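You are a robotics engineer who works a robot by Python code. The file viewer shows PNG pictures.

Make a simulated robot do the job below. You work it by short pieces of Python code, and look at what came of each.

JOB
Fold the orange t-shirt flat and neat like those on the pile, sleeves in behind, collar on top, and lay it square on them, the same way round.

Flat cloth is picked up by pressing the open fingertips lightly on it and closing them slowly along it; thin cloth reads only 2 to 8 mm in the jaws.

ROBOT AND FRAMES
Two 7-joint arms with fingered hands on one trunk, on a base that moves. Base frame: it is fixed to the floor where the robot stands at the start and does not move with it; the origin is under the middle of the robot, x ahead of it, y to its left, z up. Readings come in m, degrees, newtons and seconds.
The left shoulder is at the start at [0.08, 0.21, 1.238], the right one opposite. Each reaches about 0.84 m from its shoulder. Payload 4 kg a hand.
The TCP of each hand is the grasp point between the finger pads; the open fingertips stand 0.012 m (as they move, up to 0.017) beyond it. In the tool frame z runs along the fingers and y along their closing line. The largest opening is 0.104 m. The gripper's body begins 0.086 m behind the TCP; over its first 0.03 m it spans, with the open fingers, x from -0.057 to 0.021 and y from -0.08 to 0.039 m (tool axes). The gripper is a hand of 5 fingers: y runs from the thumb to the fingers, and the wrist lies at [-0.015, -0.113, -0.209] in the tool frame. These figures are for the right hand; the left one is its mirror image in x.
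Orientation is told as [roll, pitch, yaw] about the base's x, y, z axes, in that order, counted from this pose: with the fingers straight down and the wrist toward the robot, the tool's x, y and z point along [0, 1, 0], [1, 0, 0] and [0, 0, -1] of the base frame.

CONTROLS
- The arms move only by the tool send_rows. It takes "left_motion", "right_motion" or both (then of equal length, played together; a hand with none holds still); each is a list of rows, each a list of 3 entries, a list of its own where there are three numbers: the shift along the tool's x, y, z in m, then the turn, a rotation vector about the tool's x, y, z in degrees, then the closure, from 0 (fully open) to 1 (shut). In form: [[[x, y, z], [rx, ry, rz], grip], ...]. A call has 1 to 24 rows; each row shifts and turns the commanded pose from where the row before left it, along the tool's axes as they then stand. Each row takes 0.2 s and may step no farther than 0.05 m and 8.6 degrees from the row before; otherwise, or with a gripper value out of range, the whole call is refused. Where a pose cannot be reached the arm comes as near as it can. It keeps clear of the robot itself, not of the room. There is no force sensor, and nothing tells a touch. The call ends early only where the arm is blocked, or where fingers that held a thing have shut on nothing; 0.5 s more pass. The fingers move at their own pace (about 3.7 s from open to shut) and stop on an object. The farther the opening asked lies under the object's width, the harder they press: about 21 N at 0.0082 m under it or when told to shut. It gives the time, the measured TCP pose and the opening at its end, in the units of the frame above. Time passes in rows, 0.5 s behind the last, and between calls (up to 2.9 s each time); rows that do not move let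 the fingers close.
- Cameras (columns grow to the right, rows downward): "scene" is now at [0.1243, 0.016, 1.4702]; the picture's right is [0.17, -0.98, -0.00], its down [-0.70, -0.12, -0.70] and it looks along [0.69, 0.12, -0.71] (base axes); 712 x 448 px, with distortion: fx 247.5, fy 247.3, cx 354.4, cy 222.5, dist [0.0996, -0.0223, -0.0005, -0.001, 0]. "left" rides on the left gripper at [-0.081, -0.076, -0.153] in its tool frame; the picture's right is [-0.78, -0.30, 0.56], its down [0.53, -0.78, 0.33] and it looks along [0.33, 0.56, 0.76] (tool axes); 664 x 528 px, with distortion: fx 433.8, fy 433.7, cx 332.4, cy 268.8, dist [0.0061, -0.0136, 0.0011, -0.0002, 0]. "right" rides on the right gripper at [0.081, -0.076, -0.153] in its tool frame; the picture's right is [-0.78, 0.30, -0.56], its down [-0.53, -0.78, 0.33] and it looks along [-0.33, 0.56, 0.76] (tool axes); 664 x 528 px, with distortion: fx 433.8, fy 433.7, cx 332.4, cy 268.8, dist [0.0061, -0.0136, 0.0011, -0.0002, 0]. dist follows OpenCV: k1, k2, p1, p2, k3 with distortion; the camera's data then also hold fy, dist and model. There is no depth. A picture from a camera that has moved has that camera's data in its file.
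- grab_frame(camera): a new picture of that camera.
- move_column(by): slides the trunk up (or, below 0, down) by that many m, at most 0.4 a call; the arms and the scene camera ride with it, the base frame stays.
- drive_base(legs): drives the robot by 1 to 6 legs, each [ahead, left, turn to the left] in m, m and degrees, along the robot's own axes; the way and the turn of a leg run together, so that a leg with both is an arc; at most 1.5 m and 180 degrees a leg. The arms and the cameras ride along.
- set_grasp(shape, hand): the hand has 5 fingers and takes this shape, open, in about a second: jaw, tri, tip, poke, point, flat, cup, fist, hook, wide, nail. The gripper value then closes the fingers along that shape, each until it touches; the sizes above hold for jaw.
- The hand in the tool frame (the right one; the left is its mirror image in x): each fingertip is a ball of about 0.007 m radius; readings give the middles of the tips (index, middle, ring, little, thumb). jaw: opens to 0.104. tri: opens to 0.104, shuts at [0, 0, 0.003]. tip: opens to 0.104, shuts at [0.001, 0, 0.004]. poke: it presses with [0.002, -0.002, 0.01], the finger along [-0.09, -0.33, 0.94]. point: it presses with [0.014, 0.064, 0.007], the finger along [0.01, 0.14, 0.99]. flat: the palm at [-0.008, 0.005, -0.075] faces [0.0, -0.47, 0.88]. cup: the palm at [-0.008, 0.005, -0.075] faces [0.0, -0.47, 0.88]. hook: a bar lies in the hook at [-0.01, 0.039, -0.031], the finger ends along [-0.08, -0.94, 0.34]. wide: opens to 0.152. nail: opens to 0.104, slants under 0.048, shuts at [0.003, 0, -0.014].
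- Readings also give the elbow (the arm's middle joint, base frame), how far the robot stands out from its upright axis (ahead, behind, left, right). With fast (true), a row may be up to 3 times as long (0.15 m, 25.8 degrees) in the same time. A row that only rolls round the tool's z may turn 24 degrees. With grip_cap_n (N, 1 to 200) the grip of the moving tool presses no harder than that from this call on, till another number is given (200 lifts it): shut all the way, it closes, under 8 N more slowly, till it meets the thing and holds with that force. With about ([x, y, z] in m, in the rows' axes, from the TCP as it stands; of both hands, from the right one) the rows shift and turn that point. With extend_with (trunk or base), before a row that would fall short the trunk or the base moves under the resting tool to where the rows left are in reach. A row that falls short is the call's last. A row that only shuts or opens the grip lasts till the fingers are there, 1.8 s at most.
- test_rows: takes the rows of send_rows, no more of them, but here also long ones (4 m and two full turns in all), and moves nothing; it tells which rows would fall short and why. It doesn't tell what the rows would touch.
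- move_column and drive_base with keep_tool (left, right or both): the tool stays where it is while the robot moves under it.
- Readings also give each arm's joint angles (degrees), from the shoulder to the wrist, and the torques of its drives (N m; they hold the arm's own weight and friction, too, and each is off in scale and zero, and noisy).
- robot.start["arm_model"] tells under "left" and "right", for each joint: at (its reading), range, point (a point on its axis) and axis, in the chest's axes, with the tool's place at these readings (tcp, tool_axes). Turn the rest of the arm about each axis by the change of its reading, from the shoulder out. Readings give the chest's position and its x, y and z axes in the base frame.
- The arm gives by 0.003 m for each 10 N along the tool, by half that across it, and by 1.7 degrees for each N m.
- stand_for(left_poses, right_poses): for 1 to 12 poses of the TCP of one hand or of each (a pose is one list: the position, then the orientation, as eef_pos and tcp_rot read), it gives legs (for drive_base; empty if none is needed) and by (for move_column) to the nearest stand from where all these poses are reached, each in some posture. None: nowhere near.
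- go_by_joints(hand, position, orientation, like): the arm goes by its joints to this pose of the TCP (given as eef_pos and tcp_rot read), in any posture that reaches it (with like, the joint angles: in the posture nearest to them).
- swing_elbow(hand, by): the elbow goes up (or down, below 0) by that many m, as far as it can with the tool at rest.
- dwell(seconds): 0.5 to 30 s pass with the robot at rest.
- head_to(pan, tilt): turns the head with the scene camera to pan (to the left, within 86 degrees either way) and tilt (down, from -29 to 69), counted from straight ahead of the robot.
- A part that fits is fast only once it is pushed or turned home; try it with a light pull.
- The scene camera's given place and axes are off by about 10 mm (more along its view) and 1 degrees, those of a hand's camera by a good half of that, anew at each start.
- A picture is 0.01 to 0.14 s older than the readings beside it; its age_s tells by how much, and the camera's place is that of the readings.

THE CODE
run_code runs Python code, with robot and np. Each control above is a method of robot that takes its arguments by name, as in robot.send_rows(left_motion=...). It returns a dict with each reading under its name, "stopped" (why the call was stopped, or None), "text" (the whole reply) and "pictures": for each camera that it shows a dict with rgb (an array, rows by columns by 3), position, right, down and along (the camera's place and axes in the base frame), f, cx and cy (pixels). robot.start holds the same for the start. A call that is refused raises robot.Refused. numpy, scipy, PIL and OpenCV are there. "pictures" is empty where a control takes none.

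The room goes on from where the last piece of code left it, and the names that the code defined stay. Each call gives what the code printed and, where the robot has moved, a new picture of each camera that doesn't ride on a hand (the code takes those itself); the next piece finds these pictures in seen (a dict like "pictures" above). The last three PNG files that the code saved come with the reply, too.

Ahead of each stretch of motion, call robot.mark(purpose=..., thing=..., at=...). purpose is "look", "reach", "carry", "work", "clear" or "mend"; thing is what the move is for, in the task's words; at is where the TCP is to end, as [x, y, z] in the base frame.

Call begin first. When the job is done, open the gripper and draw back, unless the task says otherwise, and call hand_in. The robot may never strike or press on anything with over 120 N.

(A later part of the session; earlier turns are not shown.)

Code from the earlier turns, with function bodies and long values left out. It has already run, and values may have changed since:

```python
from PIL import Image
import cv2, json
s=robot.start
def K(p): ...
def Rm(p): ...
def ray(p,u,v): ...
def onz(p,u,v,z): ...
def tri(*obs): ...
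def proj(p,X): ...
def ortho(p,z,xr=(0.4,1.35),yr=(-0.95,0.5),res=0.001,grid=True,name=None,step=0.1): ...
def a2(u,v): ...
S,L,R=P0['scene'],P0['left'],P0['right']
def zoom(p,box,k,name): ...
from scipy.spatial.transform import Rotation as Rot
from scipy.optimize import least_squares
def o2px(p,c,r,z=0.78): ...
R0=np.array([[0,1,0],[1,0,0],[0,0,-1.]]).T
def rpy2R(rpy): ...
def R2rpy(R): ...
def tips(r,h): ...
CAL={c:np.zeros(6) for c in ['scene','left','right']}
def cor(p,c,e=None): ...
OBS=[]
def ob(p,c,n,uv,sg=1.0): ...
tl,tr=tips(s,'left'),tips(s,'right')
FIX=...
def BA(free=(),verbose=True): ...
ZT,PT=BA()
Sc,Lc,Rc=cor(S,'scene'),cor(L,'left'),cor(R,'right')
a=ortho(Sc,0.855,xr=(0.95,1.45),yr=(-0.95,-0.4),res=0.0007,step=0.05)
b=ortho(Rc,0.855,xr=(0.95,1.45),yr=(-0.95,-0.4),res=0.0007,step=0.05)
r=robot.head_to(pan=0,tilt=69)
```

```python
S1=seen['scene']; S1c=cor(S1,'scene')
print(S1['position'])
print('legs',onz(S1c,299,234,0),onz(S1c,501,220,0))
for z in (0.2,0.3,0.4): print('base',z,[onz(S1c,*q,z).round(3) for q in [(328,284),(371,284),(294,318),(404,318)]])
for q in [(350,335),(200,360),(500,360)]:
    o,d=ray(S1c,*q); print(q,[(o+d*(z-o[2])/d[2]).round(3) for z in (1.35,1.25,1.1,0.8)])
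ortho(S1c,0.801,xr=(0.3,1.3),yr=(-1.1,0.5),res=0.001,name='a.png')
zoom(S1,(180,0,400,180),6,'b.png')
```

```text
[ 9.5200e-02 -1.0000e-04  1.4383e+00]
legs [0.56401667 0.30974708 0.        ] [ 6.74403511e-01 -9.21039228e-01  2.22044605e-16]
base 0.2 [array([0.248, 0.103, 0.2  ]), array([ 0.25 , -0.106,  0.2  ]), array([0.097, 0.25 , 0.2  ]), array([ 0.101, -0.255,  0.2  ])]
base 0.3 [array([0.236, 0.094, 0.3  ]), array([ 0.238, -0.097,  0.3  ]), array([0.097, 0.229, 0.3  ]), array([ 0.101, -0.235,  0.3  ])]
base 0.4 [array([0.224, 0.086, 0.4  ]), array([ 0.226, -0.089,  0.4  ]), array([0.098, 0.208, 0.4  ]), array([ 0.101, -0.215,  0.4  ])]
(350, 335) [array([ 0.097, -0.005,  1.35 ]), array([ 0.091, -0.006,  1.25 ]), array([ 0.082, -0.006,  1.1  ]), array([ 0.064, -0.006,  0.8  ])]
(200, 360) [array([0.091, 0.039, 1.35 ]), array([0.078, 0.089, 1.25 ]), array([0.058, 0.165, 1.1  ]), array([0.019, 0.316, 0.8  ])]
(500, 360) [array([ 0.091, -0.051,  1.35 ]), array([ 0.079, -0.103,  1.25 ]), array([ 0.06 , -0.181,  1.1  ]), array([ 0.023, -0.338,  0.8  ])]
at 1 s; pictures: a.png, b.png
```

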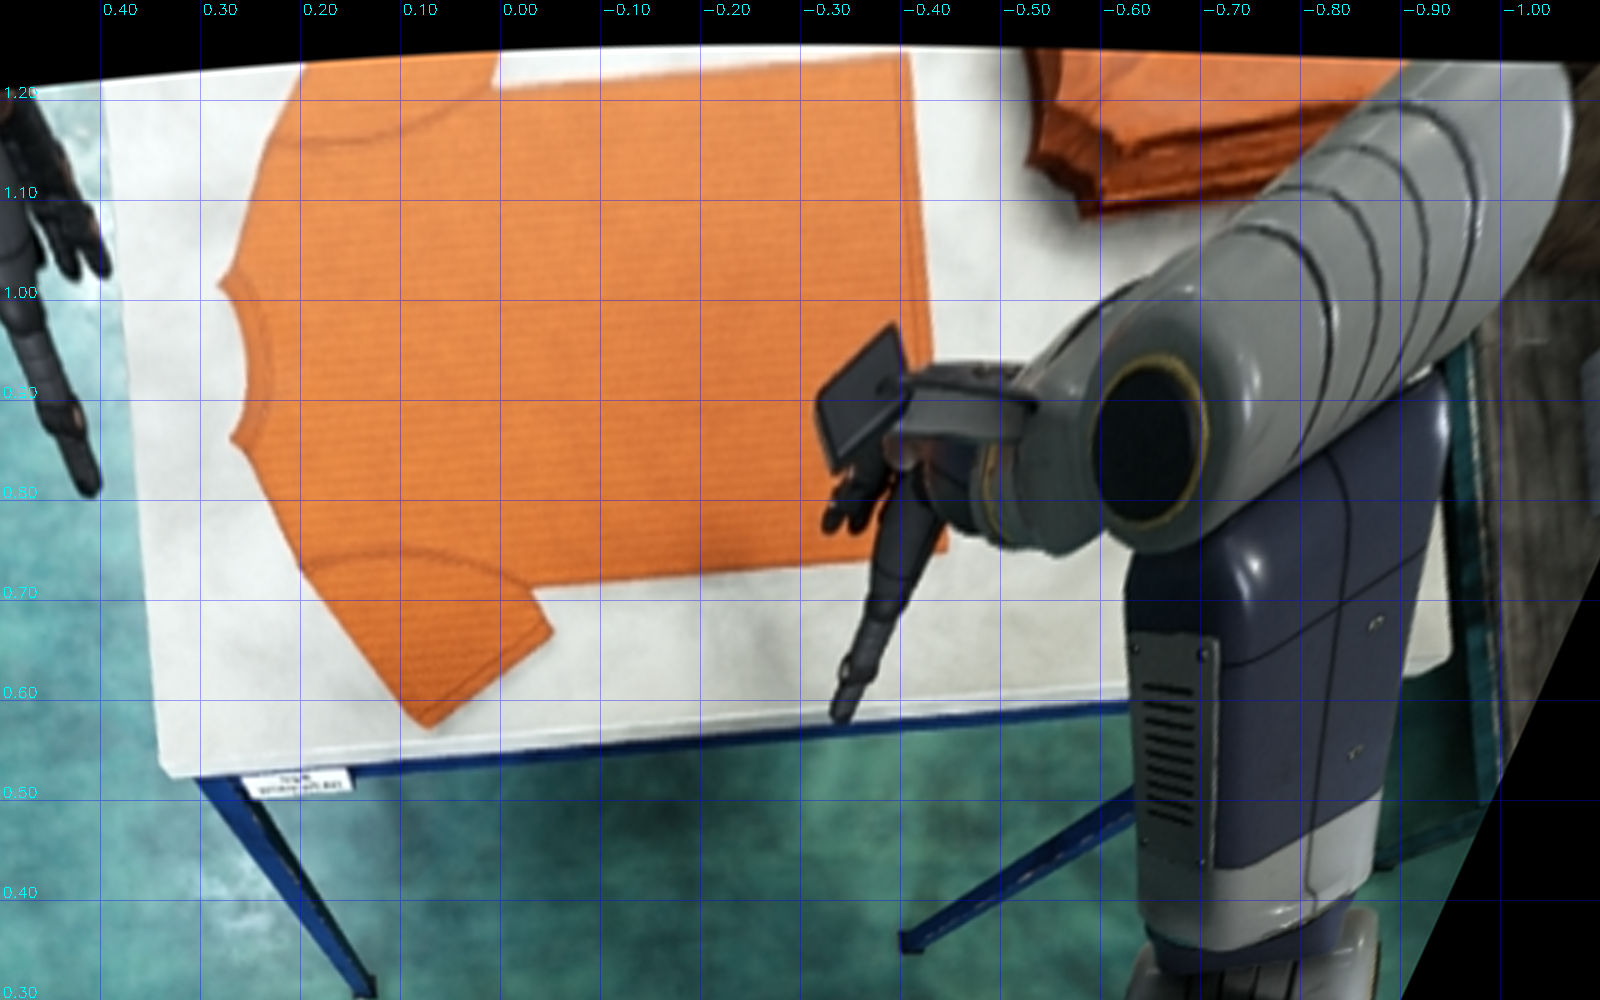

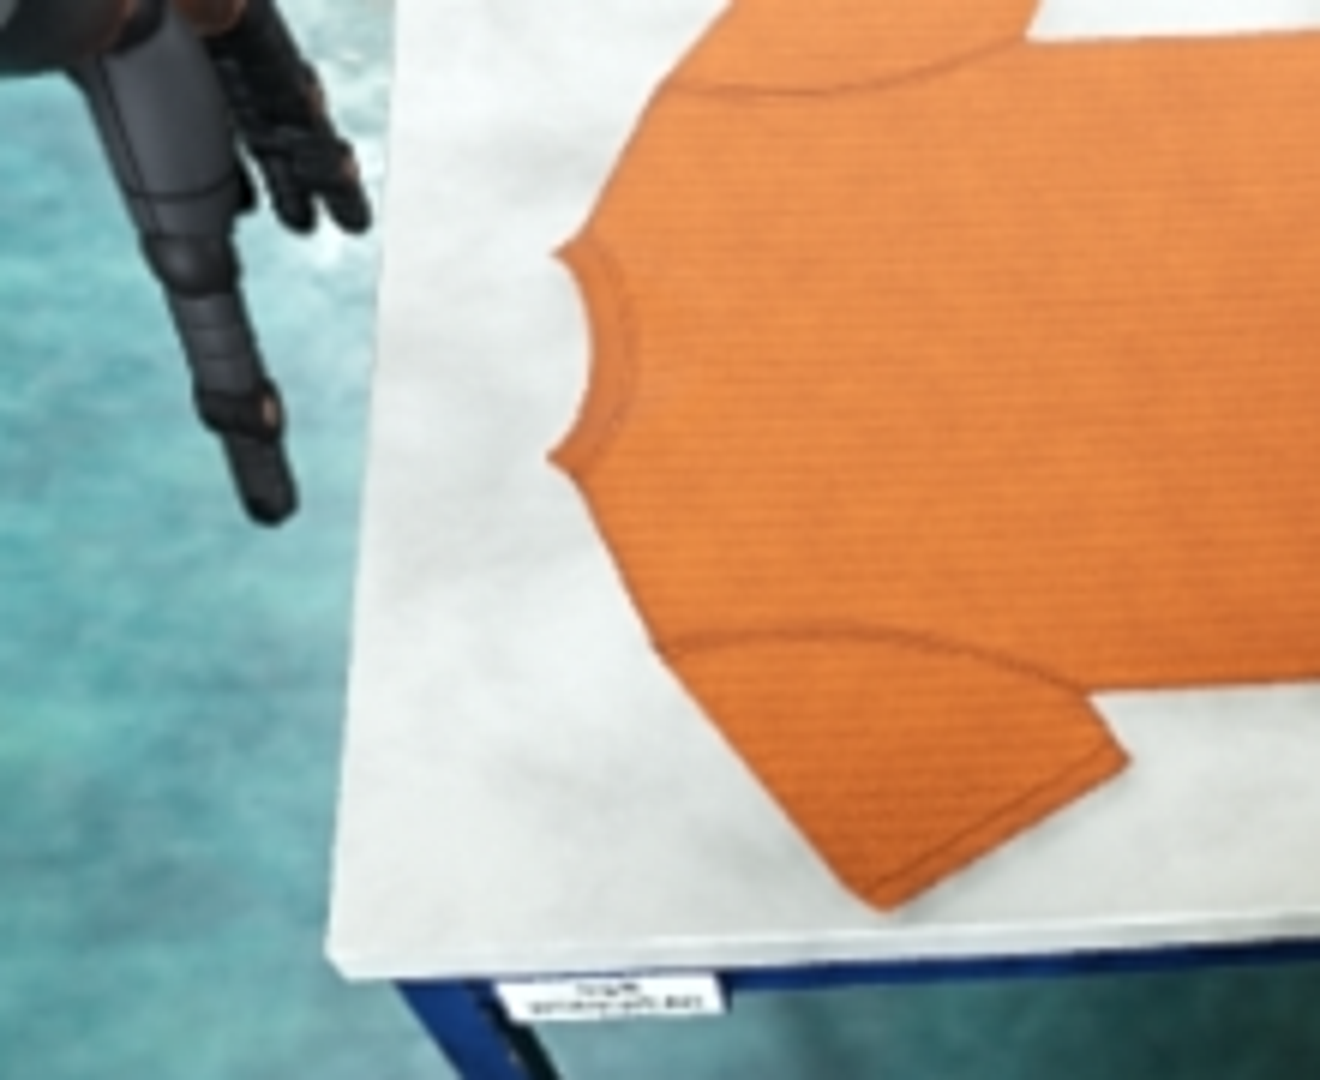

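```python
TH=np.radians(4.6)
RT=Rot.from_euler('z',TH).as_matrix()
def T2B(p): return RT@np.array(p,float)
def B2T(p): return RT.T@np.array(p,float)
def orthoT(p,z,ur=(0.5,1.4),vr=(-1.05,0.35),res=0.001,step=0.1,name=None,grid=True):
    q=dict(p); q['position']=B2T(p['position'])
    for k in ['right','down','along']: q[k]=B2T(p[k])
    return ortho(q,z,xr=ur,yr=vr,res=res,step=step,name=name,grid=grid)
for n,x in PT.items(): print(n,B2T(x).round(3))
for n,(c,r_) in dict(hem_n=(947,551),hem_f=(910,53),pit_f=(494,87),tab_nl=(160,763),tab_nr=(1452,655)).items():
    print(n,B2T([1.3-r_*.001,0.5-c*.001,0.8]).round(3))
for n,(c,r_) in dict(slv_f=(369,107),slvi_f=(504,181)).items():
    print(n,B2T([1.45-r_*.001,0.5-c*.001,0.8]).round(3))
orthoT(S1c,0.801,name='a.png',step=0.05)
AM=s['arm_model']
def fk(h,q,full=False):
    m=AM[h];R=np.eye(3);t=np.zeros(3);pts=[];axs=[]
    for i in range(7):
        a=np.array(m['axis'][i]);a=a/np.linalg.norm(a);p=np.array(m['point'][i])
        pts.append(R@p+t);axs.append(R@a)
        Ri=Rot.from_rotvec(a*np.radians(q[i]-m['at'][i])).as_matrix()
        t=R@(p-Ri@p)+t;R=R@Ri
    P=R@np.array(m['tcp'])+t;Rt=R@np.array(m['tool_axes']).T
    return (P,Rt,np.array(pts),np.array(axs)) if full else (P,Rt)
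def ik(h,P,Rt,q0,iters=150,center=0.02):
    m=AM[h];rg=np.array(m['range']);lo,hi=rg[:,0]+3,rg[:,1]-3;q=np.array(q0,float)
    for it in range(iters):
        p,R,pts,axs=fk(h,q,True)
        e=np.concatenate([P-p,0.25*Rot.from_matrix(Rt@R.T).as_rotvec()])
        if np.linalg.norm(e)<3e-4 and it>8: break
        J=np.vstack([np.cross(axs,p-pts).T,0.25*axs.T])
        x=(q-rg.mean(1))/((rg[:,1]-rg[:,0])/2)
        w=1/(1+30*np.abs(x)**8)
        Jw=J*w;Ji=(Jw.T)@np.linalg.inv(Jw@J.T+1e-4*np.eye(6))
        dq=Ji@e+(np.eye(7)-Ji@J)@(-center*10*x**5)*(it<iters*0.7)
        dq*=min(1,0.25/max(np.abs(dq).max(),1e-9))
        q=np.clip(q+np.degrees(dq),lo,hi)
    p,R,pts,axs=fk(h,q,True)
    return q,np.linalg.norm(P-p),np.degrees(Rot.from_matrix(Rt@R.T).magnitude()),pts
def RTool(yaw,pitch=0,roll=0):  # table frame; pitch<0: fingers point ahead of the hand
    return Rot.from_euler('xyz',[roll,pitch,yaw],degrees=True).as_matrix()@R0
def chk(h,path,stand,q0=None,pr=True):
    u,v,hd,zc=stand;Rb=Rot.from_euler('z',hd,degrees=True).as_matrix();q=AM[h]['at'] if q0 is None else q0;out=[]
    for P,Rt in path:
        Pc=Rb.T@(np.array(P)-[u,v,zc]);q,ep,er,pts=ik(h,Pc,Rb.T@Rt,q)
        W=pts@Rb.T+[u,v,zc];out.append((q,ep,er,W))
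        if pr: print(h[0],np.round(P,2),'err %.3f %.1f'%(ep,er),q.round(0),'elb',W[3].round(2))
    return out
for st in [(0.18,-0.22,0,1.24),(0.22,-0.22,0,1.30)]:
    print(st)
    chk('left',[([0.6,0.02,0.815],RTool(0)),([0.46,0.02,0.83],RTool(0,-10)),([0.68,0.02,1.0],RTool(0)),([0.9,0.02,0.84],RTool(0,20))],st)
    chk('right',[([0.72,-0.47,0.815],RTool(0)),([0.58,-0.47,0.83],RTool(0,-10)),([0.68,-0.47,0.9],RTool(0)),([0.78,-0.47,0.84],RTool(0,20))],st)
```

```text
col_f [1.035 0.2   0.801]
col_n [0.881 0.201 0.801]
hem_f [ 1.21  -0.506  0.801]
pit_n [ 0.708 -0.087  0.801]
sh_f [1.173 0.14  0.801]
sh_n [0.744 0.138 0.801]
slv_n [0.576 0.028 0.801]
slvi_n [ 0.661 -0.106  0.801]
tab_fl [1.345 0.298 0.801]
hem_n [ 0.711 -0.506  0.8  ]
hem_f [ 1.21  -0.509  0.8  ]
pit_f [ 1.21  -0.091  0.8  ]
tab_nl [0.563 0.296 0.8  ]
tab_nr [ 0.567 -1.001  0.8  ]
slv_f [1.349 0.023 0.8  ]
slvi_f [ 1.265 -0.106  0.8  ]
(0.18, -0.22, 0, 1.24)
l [0.6  0.02 0.82] err 0.000 0.0 [ 75. -14. -54. 108.   4. -66. -25.] elb [ 0.22 -0.08  0.95]
l [0.46 0.02 0.83] err 0.000 0.0 [ 54. -46.  -5. 126.  40. -55. -67.] elb [ 0.12 -0.19  1.05]
l [0.68 0.02 1.  ] err 0.000 0.0 [ 58.  55. -69. 109.  38. -87.  32.] elb [0.37 0.2  1.06]
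l [0.9  0.02 0.84] err 0.081 12.7 [  2.  76. -49.   5.  52. -53.  -7.] elb [0.54 0.01 1.16]
r [ 0.72 -0.47  0.82] err 0.000 0.0 [ 55.  27. -65.  85.  17. -61.  12.] elb [ 0.32 -0.55  0.97]
r [ 0.58 -0.47  0.83] err 0.000 0.0 [ 70. -25. -36. 115.  17. -58. -45.] elb [ 0.2  -0.3   0.98]
r [ 0.68 -0.47  0.9 ] err 0.000 0.0 [ 60.  28. -65. 103.  20. -78.  13.] elb [ 0.31 -0.56  0.97]
r [ 0.78 -0.47  0.84] err 0.000 0.0 [ 30.  55. -58.  53.  40. -74.  13.] elb [ 0.46 -0.56  1.06]
(0.22, -0.22, 0, 1.3)
l [0.6  0.02 0.82] err 0.000 0.0 [ 72. -25. -39. 104.   9. -55. -43.] elb [ 0.24 -0.14  1.03]
l [0.46 0.02 0.83] err 0.000 0.0 [ 55. -48.   3. 115.  55. -52. -87.] elb [ 0.16 -0.21  1.12]
l [0.68 0.02 1.  ] err 0.000 0.0 [ 65.  29. -68. 115.  21. -87.  15.] elb [0.34 0.12 1.03]
l [0.9  0.02 0.84] err 0.040 6.2 [  4.  68. -45.   5.  47. -50.  -5.] elb [0.57 0.02 1.18]
r [ 0.72 -0.47  0.82] err 0.000 0.0 [ 68.  15. -72.  84.  12. -52.   4.] elb [ 0.31 -0.5   1.01]
r [ 0.58 -0.47  0.83] err 0.000 0.0 [ 69. -32. -24. 108.  30. -51. -65.] elb [ 0.23 -0.27  1.06]
r [ 0.68 -0.47  0.9 ] err 0.000 0.0 [ 69.   5. -61. 105.   9. -71.  -7.] elb [ 0.29 -0.45  1.  ]
r [ 0.78 -0.47  0.84] err 0.000 0.0 [ 35.  45. -60.  58.  34. -69.  13.] elb [ 0.45 -0.56  1.08]
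at 1 s; pictures: a.png
```

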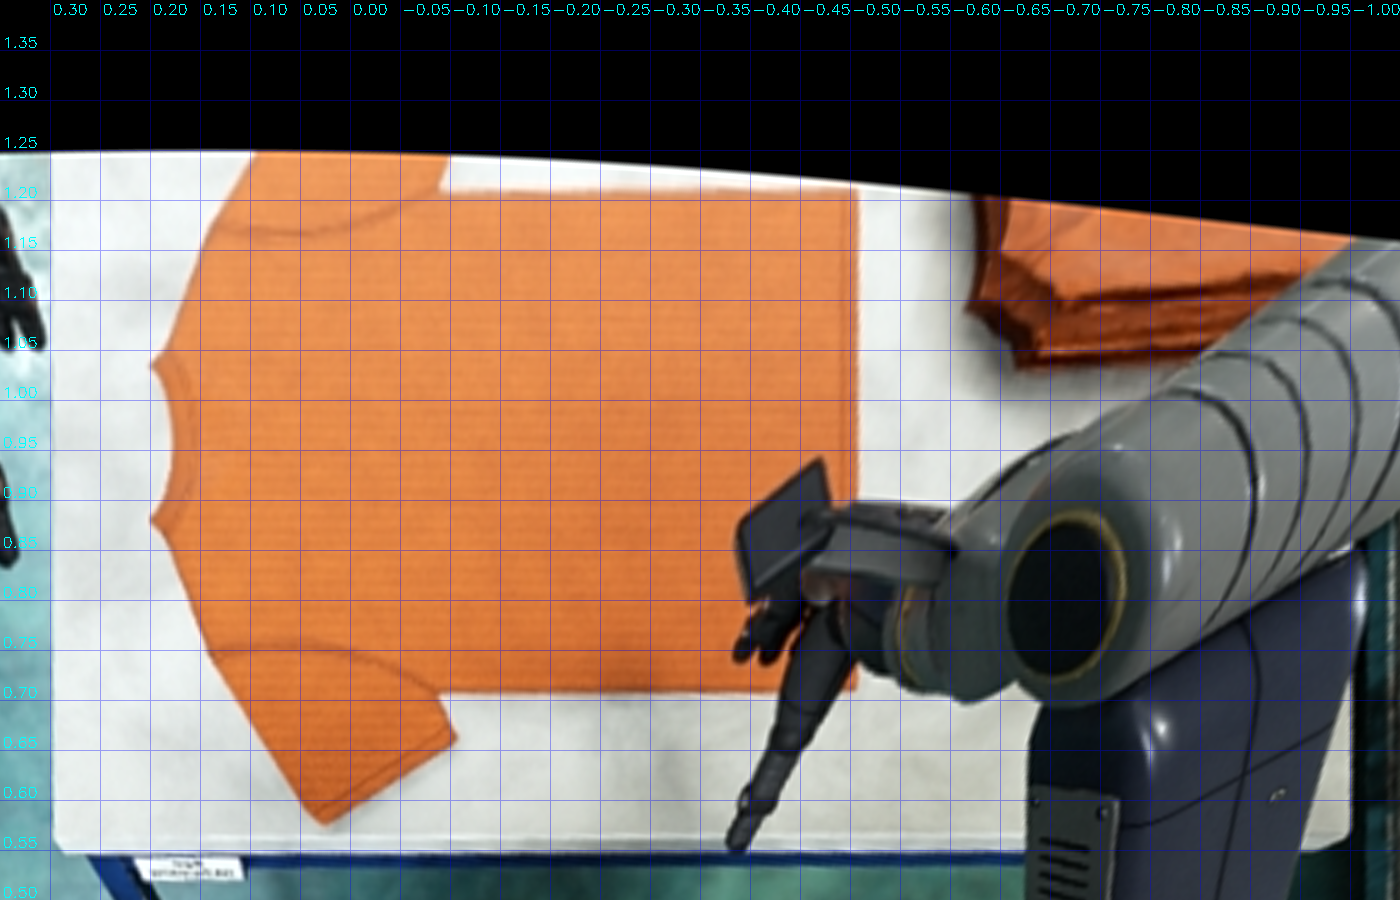

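```python
last=r
def cur(h,rr=None):
    rr=rr or last
    return np.array(rr[h+'_eef_pos'],float),rpy2R(rr[h+'_tcp_rot'])
def rows_from(p0,Rr,seq):
    rows=[];p=p0.copy();Rc_=Rr.copy()
    for P,Rt,g in seq:
        rows.append([[float(x) for x in Rc_.T@(P-p)],[float(x) for x in Rot.from_matrix(Rc_.T@Rt).as_rotvec(degrees=True)],float(g)])
        p=np.array(P);Rc_=Rt
    return rows
def emu(paths,stand):
    # test poses (table frame) as if the robot stood at stand=(u,v,heading,chest z)
    u,v,hd,zc=stand;Rb=Rot.from_euler('z',hd,degrees=True).as_matrix()
    x,y,h0=last['robot x, y, heading'];Rn=Rot.from_euler('z',h0,degrees=True).as_matrix();zn=last['chest position'][2]
    kw={}
    for h,path in paths.items():
        seq=[(Rn@Rb.T@(np.array(P)-[u,v,zc])+[x,y,zn],Rn@Rb.T@Rt,0) for P,Rt in path]
        kw[h+'_motion']=rows_from(*cur(h),seq)
    return robot.test_rows(**kw)
for st in [(0.20,-0.22,0,1.24),(0.23,-0.24,0,1.24),(0.26,-0.24,0,1.24)]:
    t=emu({'left':[([0.6,0.02,0.815],RTool(0)),([0.46,0.02,0.83],RTool(0,5)),([0.68,0.02,1.0],RTool(0)),([0.9,0.02,0.84],RTool(0,15))],
       'right':[([0.72,-0.47,0.815],RTool(0)),([0.58,-0.47,0.83],RTool(0,0)),([0.68,-0.47,0.9],RTool(0)),([0.78,-0.47,0.84],RTool(0,20))]},st)
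    print(st,t['text'])
print(t.keys())
```

```text
(0.2, -0.22, 0, 1.24) every row is in reach
left fingertips at the last pose, as now bent (base frame): [[0.753, 0.234, 0.82], [0.753, 0.251, 0.819], [0.755, 0.268, 0.823], [0.757, 0.283, 0.842], [0.64, 0.24, 0.851]]
right fingertips at the last pose, as now bent (base frame): [[0.631, -0.244, 0.815], [0.631, -0.261, 0.814], [0.633, -0.278, 0.818], [0.637, -0.293, 0.836], [0.521, -0.25, 0.856]]
(0.23, -0.24, 0, 1.24) every row is in reach
left fingertips at the last pose, as now bent (base frame): [[0.723, 0.254, 0.82], [0.723, 0.271, 0.819], [0.725, 0.288, 0.823], [0.727, 0.303, 0.842], [0.61, 0.26, 0.851]]
right fingertips at the last pose, as now bent (base frame): [[0.601, -0.224, 0.815], [0.601, -0.241, 0.814], [0.603, -0.258, 0.818], [0.607, -0.273, 0.836], [0.491, -0.23, 0.856]]
(0.26, -0.24, 0, 1.24) every row is in reach
left fingertips at the last pose, as now bent (base frame): [[0.693, 0.254, 0.82], [0.693, 0.271, 0.819], [0.695, 0.288, 0.823], [0.697, 0.303, 0.842], [0.58, 0.26, 0.851]]
right fingertips at the last pose, as now bent (base frame): [[0.571, -0.224, 0.815], [0.571, -0.241, 0.814], [0.573, -0.258, 0.818], [0.577, -0.273, 0.836], [0.461, -0.23, 0.856]]
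dict_keys(['stopped', 'text', 'every row is in reach', 'left fingertips at the last pose, as now bent (base frame)', 'right fingertips at the last pose, as now bent (base frame)', 'pictures'])
at 1 s; pictures: scene
```

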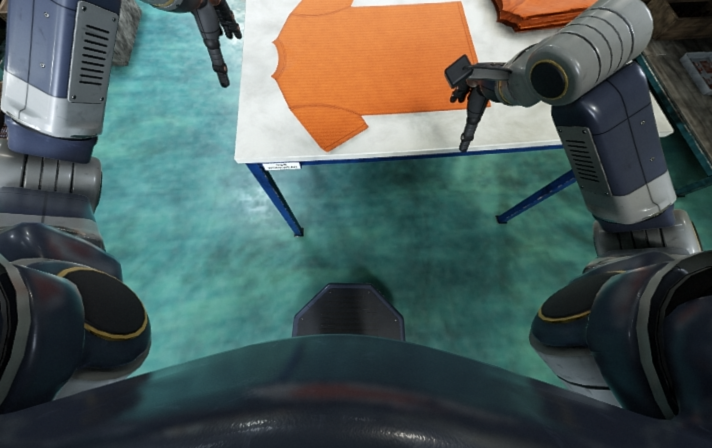

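```python
def stand_now():
    x,y,h=last['robot x, y, heading'];p=B2T([x,y,0]);return np.array([p[0],p[1],h-np.degrees(TH),last['chest position'][2]])
def leg_to(u,v,hd,frm=None):
    u0,v0,h0=(stand_now() if frm is None else frm)[:3]
    d=Rot.from_euler('z',-h0,degrees=True).as_matrix()[:2,:2]@np.array([u-u0,v-v0]);a=np.radians(hd-h0)
    if abs(a)>1e-4:
        V=np.array([[np.sin(a),-(1-np.cos(a))],[1-np.cos(a),np.sin(a)]])/a;d=np.linalg.solve(V,d)
    return [float(d[0]),float(d[1]),float(hd-h0)]
def poseT(h,rr=None):
    p,Rr=cur(h,rr);return B2T(p),RT.T@Rr
def show(rr=None):
    rr=rr or last
    print('t',rr['time'],'stopped',rr['stopped'],'stand',stand_now().round(3))
    for h in ['left','right']:
        p,Rr=poseT(h,rr);print(h,p.round(4),R2rpy(Rr).round(1),'w',rr[h+'_width'],'q',rr[h+'_joint angles'],'tau',rr[h+'_joint torques'],'elb',B2T(rr[h+'_elbow']).round(2))
robot.mark(purpose="reach",thing="orange t-shirt, near sleeve and hem corner",at=list(T2B([0.6,0.02,0.815])))
last=robot.drive_base(legs=[leg_to(0.22,-0.23,0)])
show()
def snap(cs=('scene','left','right')):
    return {c:robot.grab_frame(camera=c)['pictures'][c] for c in cs}
P2=snap()
Image.fromarray(np.hstack([P2['left']['rgb'],P2['right']['rgb']])).save('b.png')
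orthoT(cor(P2['scene'],'scene'),0.801,name='a.png',step=0.05)
```

```text
t 3.3 stopped None stand [ 0.221 -0.23   0.1    1.237]
left [ 0.7763 -0.0152  1.0945] [ 0.1  0.3 -0.1] w 0.1037 q [41.3, 67.8, -51.3, 97.9, 44.5, -98.2, 31.0] tau [1.68, 12.64, 4.88, 2.68, -0.63, 0.54, 0.0] elb [0.49 0.17 1.11]
right [ 0.691  -0.4522  1.0414] [ 0.2  0.3 -0.1] w 0.1037 q [54.5, 58.8, -63.7, 118.4, 42.4, -98.5, 39.2] tau [-0.75, 11.23, 3.33, 2.21, -0.57, 0.35, 0.08] elb [ 0.43 -0.66  1.07]
at 3 s; pictures: scene, b.png, a.png
```

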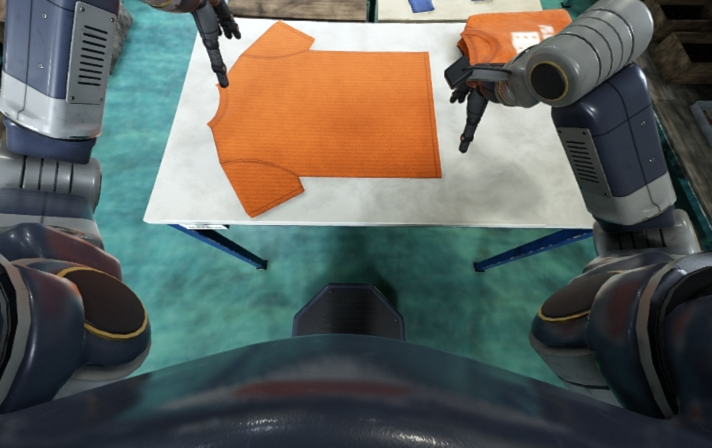

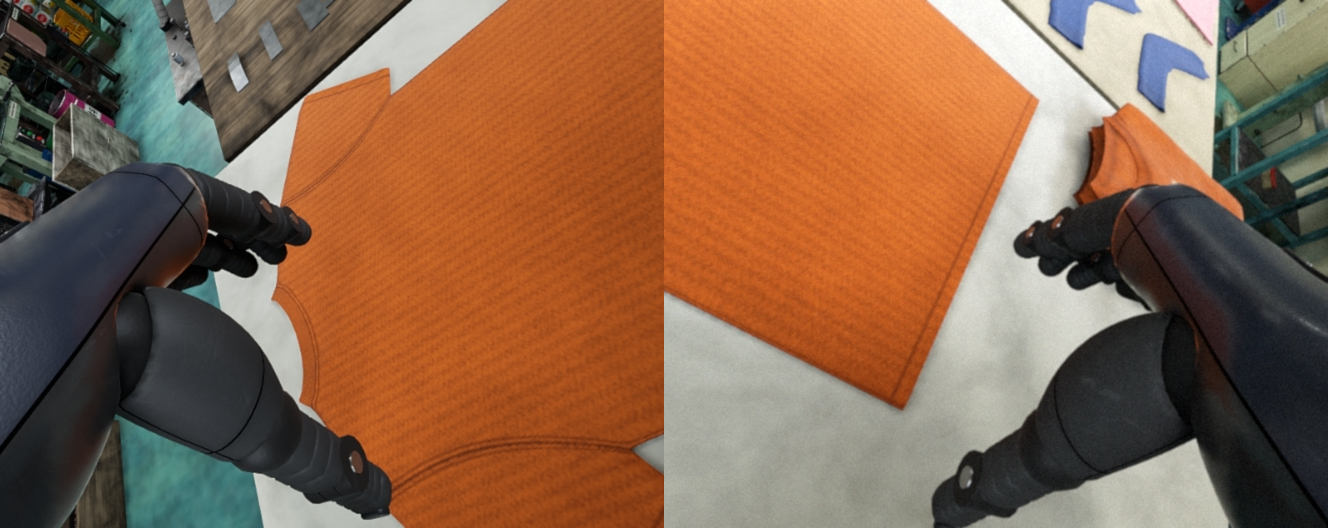

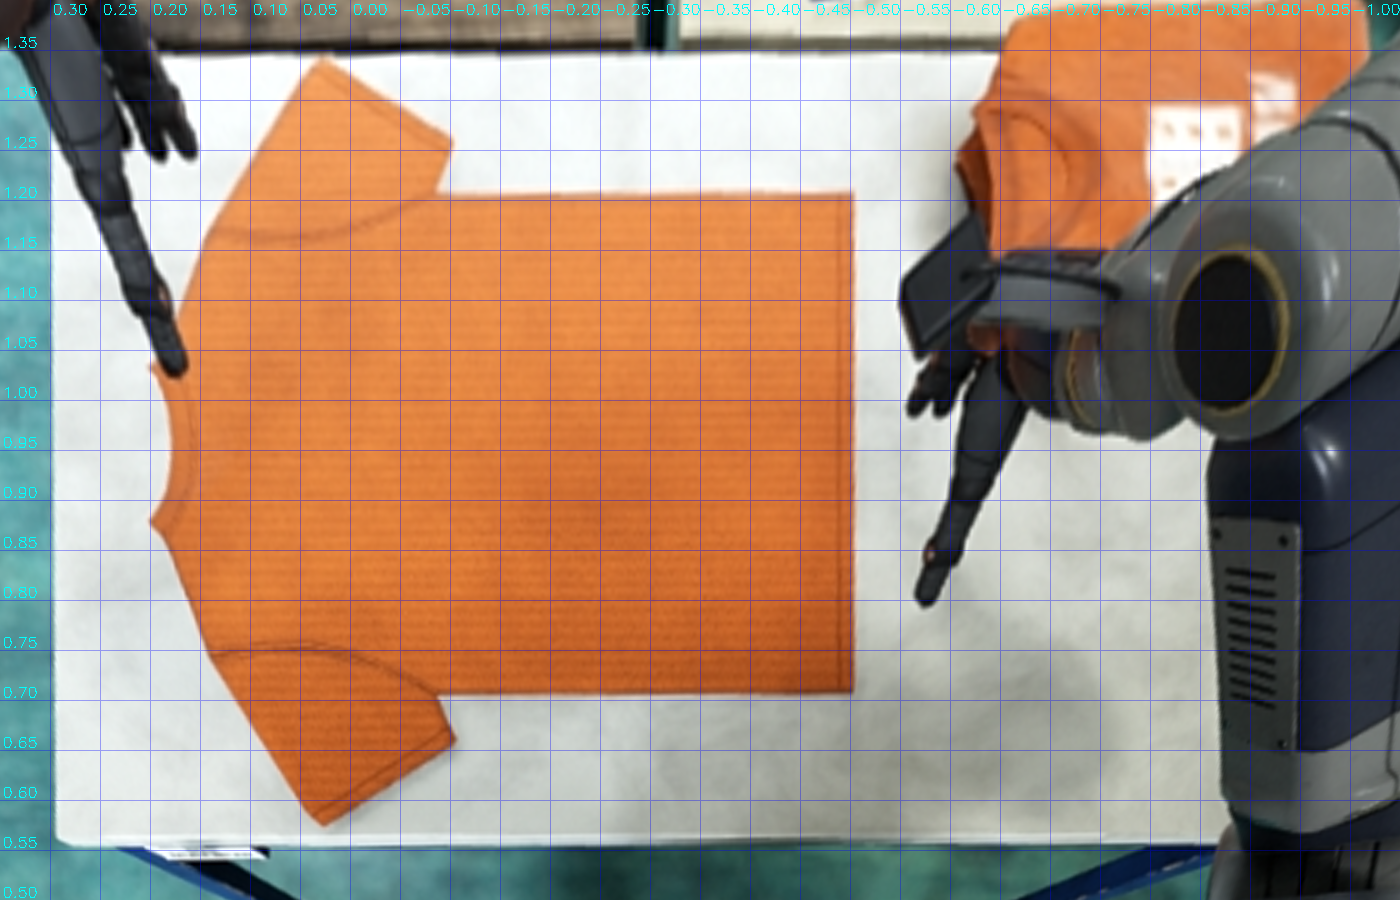

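```python
def sheet(items,k=8,w=30,name='a.png',cols=4):
    ts=[]
    for p,u,v in items:
        im=Image.fromarray(p['rgb']).crop((u-w,v-w,u+w,v+w)).resize((2*w*k,2*w*k),Image.BICUBIC);a=np.array(im)
        c=int((w+.5)*k);cv2.drawMarker(a,(c,c),(0,255,0),cv2.MARKER_CROSS,14,1);cv2.putText(a,'%d,%d'%(u,v),(3,15),0,0.5,(0,255,255),1);ts.append(a)
    while len(ts)%cols: ts.append(np.zeros_like(ts[0]))
    Image.fromarray(np.vstack([np.hstack(ts[i:i+cols]) for i in range(0,len(ts),cols)])).save(name)
L2,R2,S2=P2['left'],P2['right'],P2['scene']
sheet([(L2,272,299),(L2,300,402),(L2,632,449),(L2,391,94),(L2,389,68),(L2,304,98),(R2,239,409),(R2,375,101),(L,354,207),(L,316,142),(R,135,101),(R,459,75)],k=10,w=20)
```

```text
at 3 s; pictures: a.png
```

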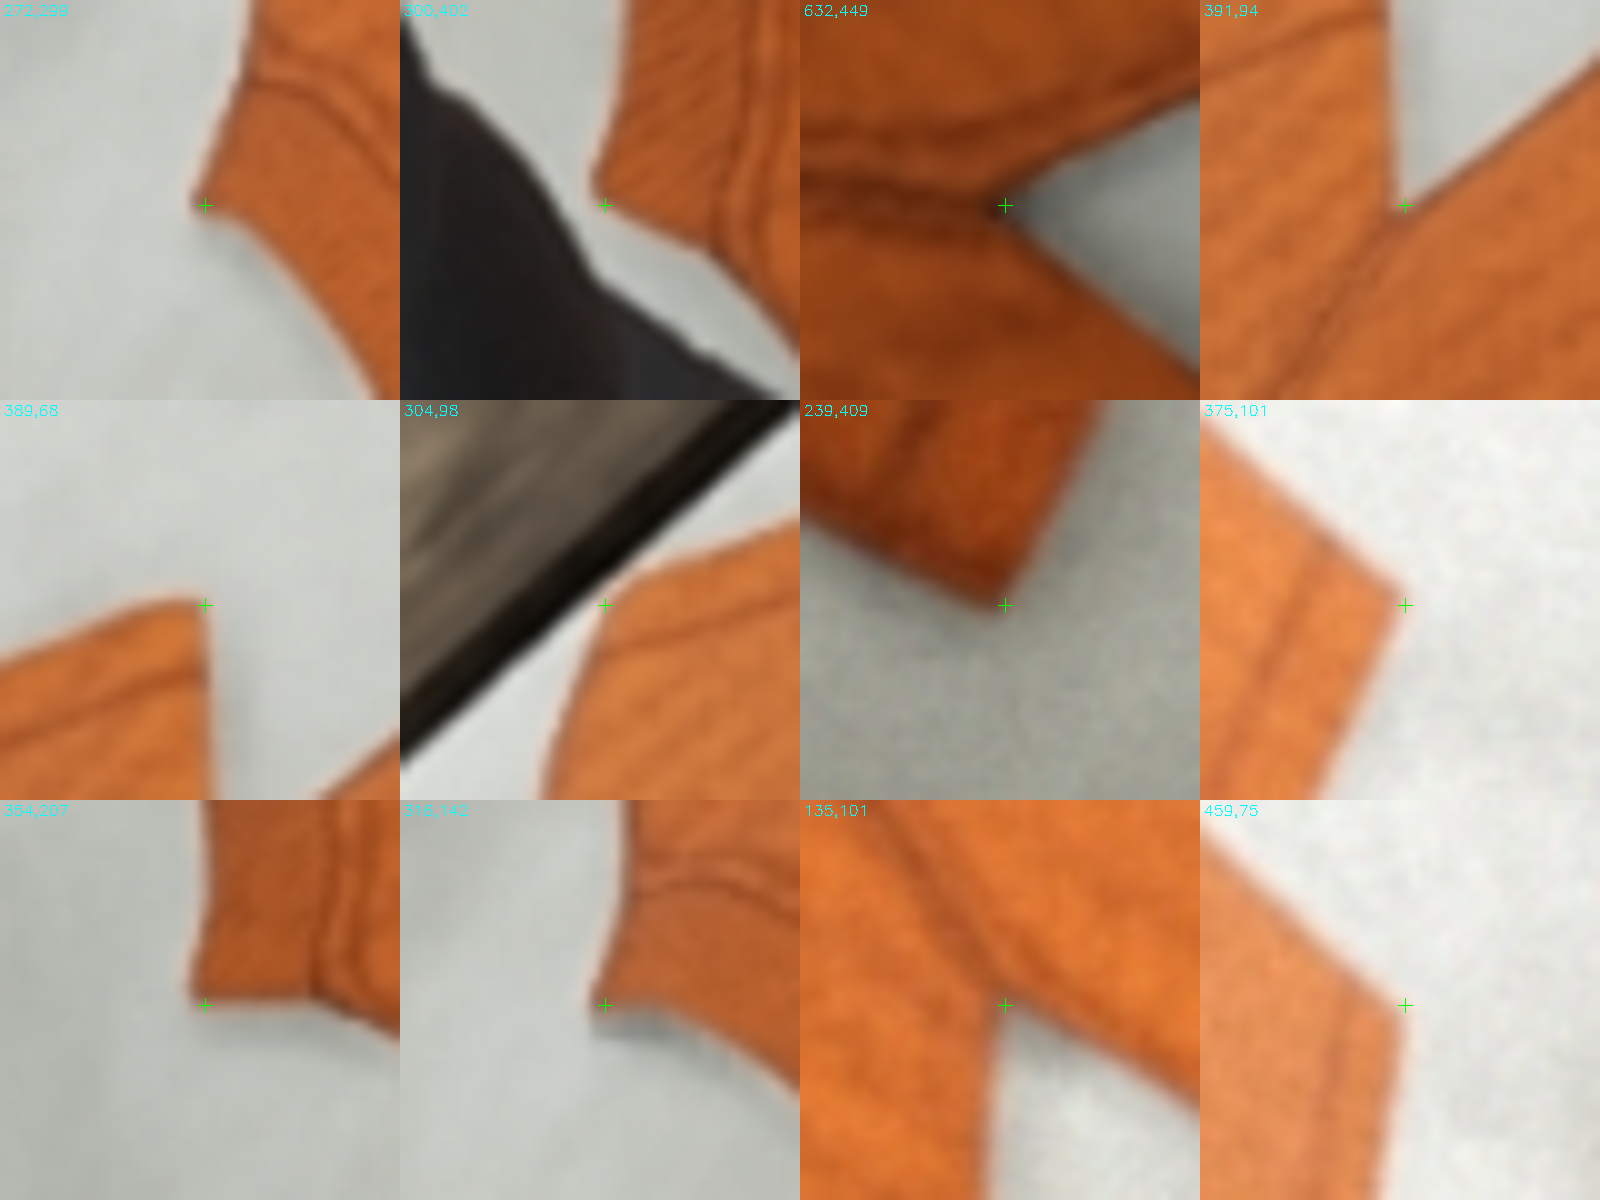

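```python
S2c=cor(S2,'scene'); S1c=cor(S1,'scene')
def oT2px(p,c,r_,z=0.801,u1=1.4,v1=0.35,res=0.001): return proj(p,T2B([u1-r_*res,v1-c*res,z]))[0]
for n,q in dict(col_n=(150,521),col_f=(149,368),pit_n=(437,696),slvi_n=(457,741),slv_n=(324,826),hem_n=(854,692),hem_f=(854,192),pit_f=(438,194),slvi_f=(454,142),slv_f=(324,57),sh_n=(210,657),sh_f=(207,238)).items():
    ob(S2,'scene',n,oT2px(S2c,*q),0.6)
for n,q in dict(col_n=(149,521),col_f=(150,367),pit_n=(438,695),slvi_n=(457,739),slv_n=(325,825),hem_n=(857,689),hem_f=(858,189),pit_f=(440,190),sh_n=(210,657)).items():
    ob(S1,'scene',n,oT2px(S1c,*q),0.7)
ob(L2,'left','col_f',(270.6,299.5),.7);ob(L2,'left','col_n',(298.5,401),.7);ob(L2,'left','pit_n',(631.5,449.5),1);ob(L2,'left','pit_f',(390.3,95),.7);ob(L2,'left','slvi_f',(389,67.3),.7)
ob(R2,'right','hem_n',(238.3,410),.8);ob(R2,'right','hem_f',(375.5,100.3),.7)
ob(L,'left','col_n',(352.4,207),.7);ob(L,'left','col_f',(314.5,143),.7);ob(R,'right','pit_n',(134.5,100),.7);ob(R,'right','hem_f',(459.3,76),.7)
ZT,PT=BA()
for n,x in PT.items(): print(n,B2T(x).round(4))
```

```text
z 0.8016180105222431 0.002089249332558339 cost 16.670354372587255
scene [ 8.5 -8.5  2.4] [-0.7   0.41 -0.91]
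left [5.1 3.5 7.6] [-0.43  0.16  0.1 ]
right [-1.6  0.5  2.4] [ 0.09 -0.41 -0.48]
col_f [1.0101 0.2847 0.8016]
col_n [0.8586 0.2726 0.8013]
hem_f [ 1.2397 -0.4022  0.8017]
hem_n [ 0.7453 -0.4437  0.8017]
pit_f [1.2067 0.0118 0.8015]
pit_n [ 0.7092 -0.03    0.8014]
sh_f [1.1466 0.2359 0.8019]
sh_n [0.7276 0.199  0.8019]
slv_f [1.3321 0.135  0.8016]
slv_n [0.5699 0.0737 0.8014]
slvi_f [ 1.2571 -0.0033  0.8017]
slvi_n [ 0.665  -0.0533  0.8016]
tab_fl [1.3073 0.4057 0.8016]
[-0.8 -0.3 -0.1 -0.  -0.7  0.3 -0.2 -0.1  0.7 -0.  -0.3  0.3  0.4  0.5
 -1.3  0.4 -0.8  1.1  0.1  0.8  0.5  0.3  0.3 -0.2  0.5  0.3 -0.7 -0.4
  0.4  0.4 -0.2 -0.5  0.4  0.2 -0.1 -0.7 -0.5  0.2 -0.   0.3  0.4 -0.6
  0.1 -0.1 -0.4 -0.4 -0.4 -0.1 -0.1 -0.2 -0.6 -0.5  0.9  0.4  0.  -0.
  0.8  0.4  0.9 -0.9 -0.1 -0.1 -0.4  0.   0.1 -0.4  0.4  0.3 -0.8  0.1
 -0.3  0.4 -0.3 -0.3 -0.7  0.   0.6 -0.   0.1  0.   0.1  0.2 -0.2  0.4
  0.6 -0.1 -0.4  0.1  0.2  0.1 -0.   0.6  0.2 -0.7  0.  -0.4  0.4  0.3
 -0.1 -0.1  0.3  0.  -0.   0.1  0.  -0.5 -0.2 -1.   0.6 -0.   0.3  0.6
  0.3  0.3 -0.1 -0.9  0.1 -0.1 -0.1  0.2 -0.4  0.2  0.1 -0.2]
col_f [1.0297 0.2027 0.8016]
col_n [0.8777 0.2029 0.8013]
hem_f [ 1.2034 -0.5003  0.8017]
hem_n [ 0.7074 -0.502   0.8017]
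pit_f [ 1.2038 -0.085   0.8015]
pit_n [ 0.7045 -0.0868  0.8014]
sh_f [1.1618 0.1432 0.8019]
sh_n [0.7412 0.14   0.8019]
slv_f [1.3386 0.0277 0.8016]
slv_n [0.5739 0.0278 0.8014]
slvi_f [ 1.2528 -0.1041  0.8017]
slvi_n [ 0.6586 -0.1064  0.8016]
tab_fl [1.3356 0.2995 0.8016]
at 3 s; pictures: none, as the robot has not moved
```

```python
from scipy.spatial.transform import Slerp
from scipy.interpolate import PchipInterpolator, CubicSpline
CMD={h:[*poseT(h),0.0] for h in ['left','right']}   # commanded pose in the table frame
def sync(hs=('left','right')):
    for h in hs: CMD[h][0],CMD[h][1]=poseT(h)
def gw(w): return float(np.clip(1-w/0.104,0,1))
def ease(n): 
    t=np.arange(1,n+1)/n; return 0.25*t+0.75*(1-np.cos(np.pi*t))/2
def path(h,wps,n,ts=None,ez=True,start=None):
    st=start or CMD[h]
    W=[st]+list(wps);Ps=np.array([w[0] for w in W],float)
    if ts is None:
        d=np.linalg.norm(np.diff(Ps,axis=0),axis=1)+0.002*np.array([np.degrees(Rot.from_matrix(W[i][1].T@W[i+1][1]).magnitude()) for i in range(len(W)-1)])+1e-4
        ts=np.concatenate([[0],np.cumsum(d)])/d.sum()
    else: ts=np.array([0]+list(ts),float)
    ts[-1]=1.0
    t=np.clip(ease(n) if ez else np.arange(1,n+1)/n,0,1)
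    Pi=PchipInterpolator(ts,Ps)(t);Ri=Slerp(ts,Rot.from_matrix([w[1] for w in W]))(t).as_matrix();gi=np.interp(t,ts,[w[2] for w in W])
    return [(Pi[i],Ri[i],gi[i]) for i in range(n)]
def mk(seqs): return {h+'_motion':rows_from(CMD[h][0],CMD[h][1],q) for h,q in seqs.items()}
def test(seqs):
    kw=mk(seqs)
    for k,v in kw.items(): print(k,len(v),'max step',round(max(np.linalg.norm(x[0]) for x in v),4),round(max(np.linalg.norm(x[1]) for x in v),2))
    t=robot.test_rows(**kw);print(t['text'].split('left fingertips')[0].split('right fingertips')[0]);return 'every row is in reach' in t['text']
def run(seqs,quiet=False,**kw):
    global last
    last=robot.send_rows(**mk(seqs),**kw)
    for h,q in seqs.items(): CMD[h]=[np.array(q[-1][0]),q[-1][1],q[-1][2]]
    if not quiet: show()
    for h in seqs:
        p,Rr=poseT(h);print(h,'meas-cmd mm',((p-CMD[h][0])*1000).round(1),'deg',Rot.from_matrix(Rr@CMD[h][1].T).as_rotvec(degrees=True).round(1),'w',last[h+'_width'])
    return last
def tipsT(h,rr=None): return np.array([B2T(x) for x in tips(rr or last,h)])
def hands(name='b.png'):
    P=snap();Image.fromarray(np.hstack([P['left']['rgb'],P['right']['rgb']])).save(name);return P
g=gw(0.05)
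sq={'left':path('left',[([0.64,0.018,0.91],RTool(0),g),([0.610,0.025,0.84],RTool(0),g)],12),
    'right':path('right',[([0.73,-0.468,0.90],RTool(0),g),([0.736,-0.47,0.84],RTool(0),g)],12)}
if test(sq):
    robot.mark(purpose="reach",thing="orange t-shirt, near sleeve and hem corner",at=list(T2B([0.61,0.025,0.815])))
    run(sq);P3=hands()
    for h in sq: print(last[h+'_fingertips']);print(tipsT(h).round(4))
```

```text
left_motion 12 max step 0.0363 0.05
right_motion 12 max step 0.0245 0.06
every row is in reach

t 6.7 stopped None stand [ 0.222 -0.233 -0.     1.238]
left [0.6076 0.0267 0.8403] [-0.1 -0.2 -0.1] w 0.0498 q [106.8, 42.6, -120.9, 117.5, 19.1, -58.0, 28.1] tau [0.11, 4.92, 3.07, 6.05, -0.63, 0.57, 0.08] elb [0.22 0.17 1.02]
right [ 0.7339 -0.4682  0.8427] [-0.  -0.1 -0.1] w 0.0495 q [65.9, 37.2, -85.9, 96.2, 21.2, -63.7, 27.4] tau [0.02, 9.28, 3.36, 4.77, -0.42, 0.46, -0.02] elb [ 0.35 -0.62  1.  ]
left meas-cmd mm [-2.4  1.7  0.3] deg [-0.1 -0.2 -0.1] w 0.0498
right meas-cmd mm [-2.1  1.8  2.7] deg [-0.  -0.1 -0.1] w 0.0495
[[-0.0055, 0.0323, 0.0036], [0.0111, 0.031, 0.0043], [0.0262, 0.0331, 0.0002], [0.0431, 0.0354, -0.0123], [-0.0009, -0.0333, 0.0033]]
[[0.6399 0.0211 0.8368]
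 [0.6386 0.0377 0.8361]
 [0.6407 0.0528 0.8402]
 [0.643  0.0697 0.8526]
 [0.5743 0.0258 0.8369]]
[[0.0058, 0.0311, 0.0045], [-0.0117, 0.0315, 0.0038], [-0.0277, 0.0322, 0.0005], [-0.042, 0.0347, -0.0121], [0.0, -0.0329, 0.0033]]
[[ 0.765  -0.4624  0.8383]
 [ 0.7654 -0.4799  0.839 ]
 [ 0.7661 -0.4959  0.8423]
 [ 0.7685 -0.5102  0.8549]
 [ 0.701  -0.4681  0.8393]]
at 7 s; pictures: scene, b.png
```

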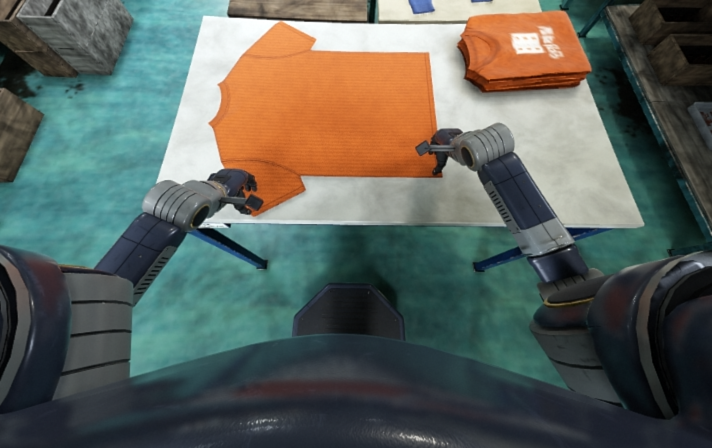

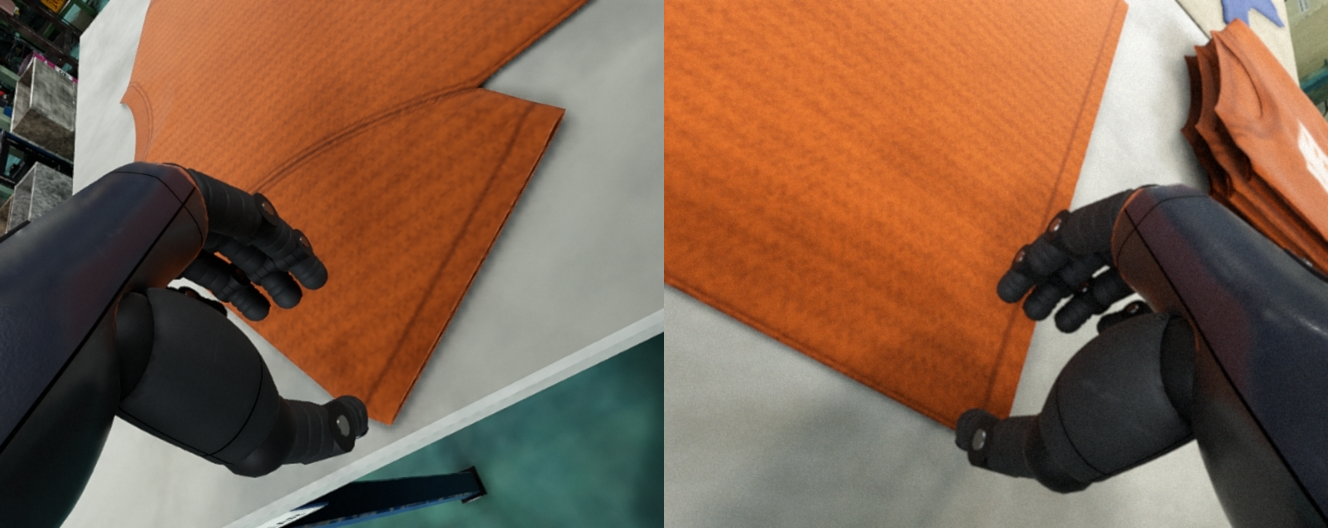

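```python
L3,R3,S3=P3['left'],P3['right'],P3['scene']
sheet([(L3,565,109),(L3,481,87),(L3,391,424),(L3,121,102)],k=10,w=20,name='c.png')
a=orthoT(cor(S3,'scene'),0.855,ur=(0.95,1.4),vr=(-1.02,-0.52),res=0.0007,step=0.05)
b=orthoT(cor(S,'scene'),0.855,ur=(0.95,1.4),vr=(-1.02,-0.52),res=0.0007,step=0.05)
Image.fromarray(np.hstack([a,b])).save('a.png')
zoom(R3,(490,0,664,240),5,'b.png')
for n,q in dict(slvi_n=(565,109),pit_n=(481,87),slv_n=(391,424),col_n=(121,102)).items():
    print(n,proj(cor(L3,'left'),PT[n]).round(1),q,tri((cor(L3,'left'),*q),(cor(S2,'scene'),*[o[3] for o in OBS if o[0] is S2 and o[2]==n][0])))
```

```text
slvi_n [[568.3 116.8]] (565, 109) (array([ 0.66407254, -0.05354531,  0.80635026]), [0.0017, 0.0017])
pit_n [[478.9  89.9]] (481, 87) (array([ 0.70507565, -0.03097561,  0.80653489]), [0.0, 0.0])
slv_n [[391.4 428.4]] (391, 424) (array([0.57522208, 0.08095919, 0.78432338]), [0.0001, 0.0001])
col_n [[123.8 193.5]] (121, 102) (array([0.78990426, 0.17431393, 0.89107292]), [0.0252, 0.0252])
at 7 s; pictures: c.png, a.png, b.png
```

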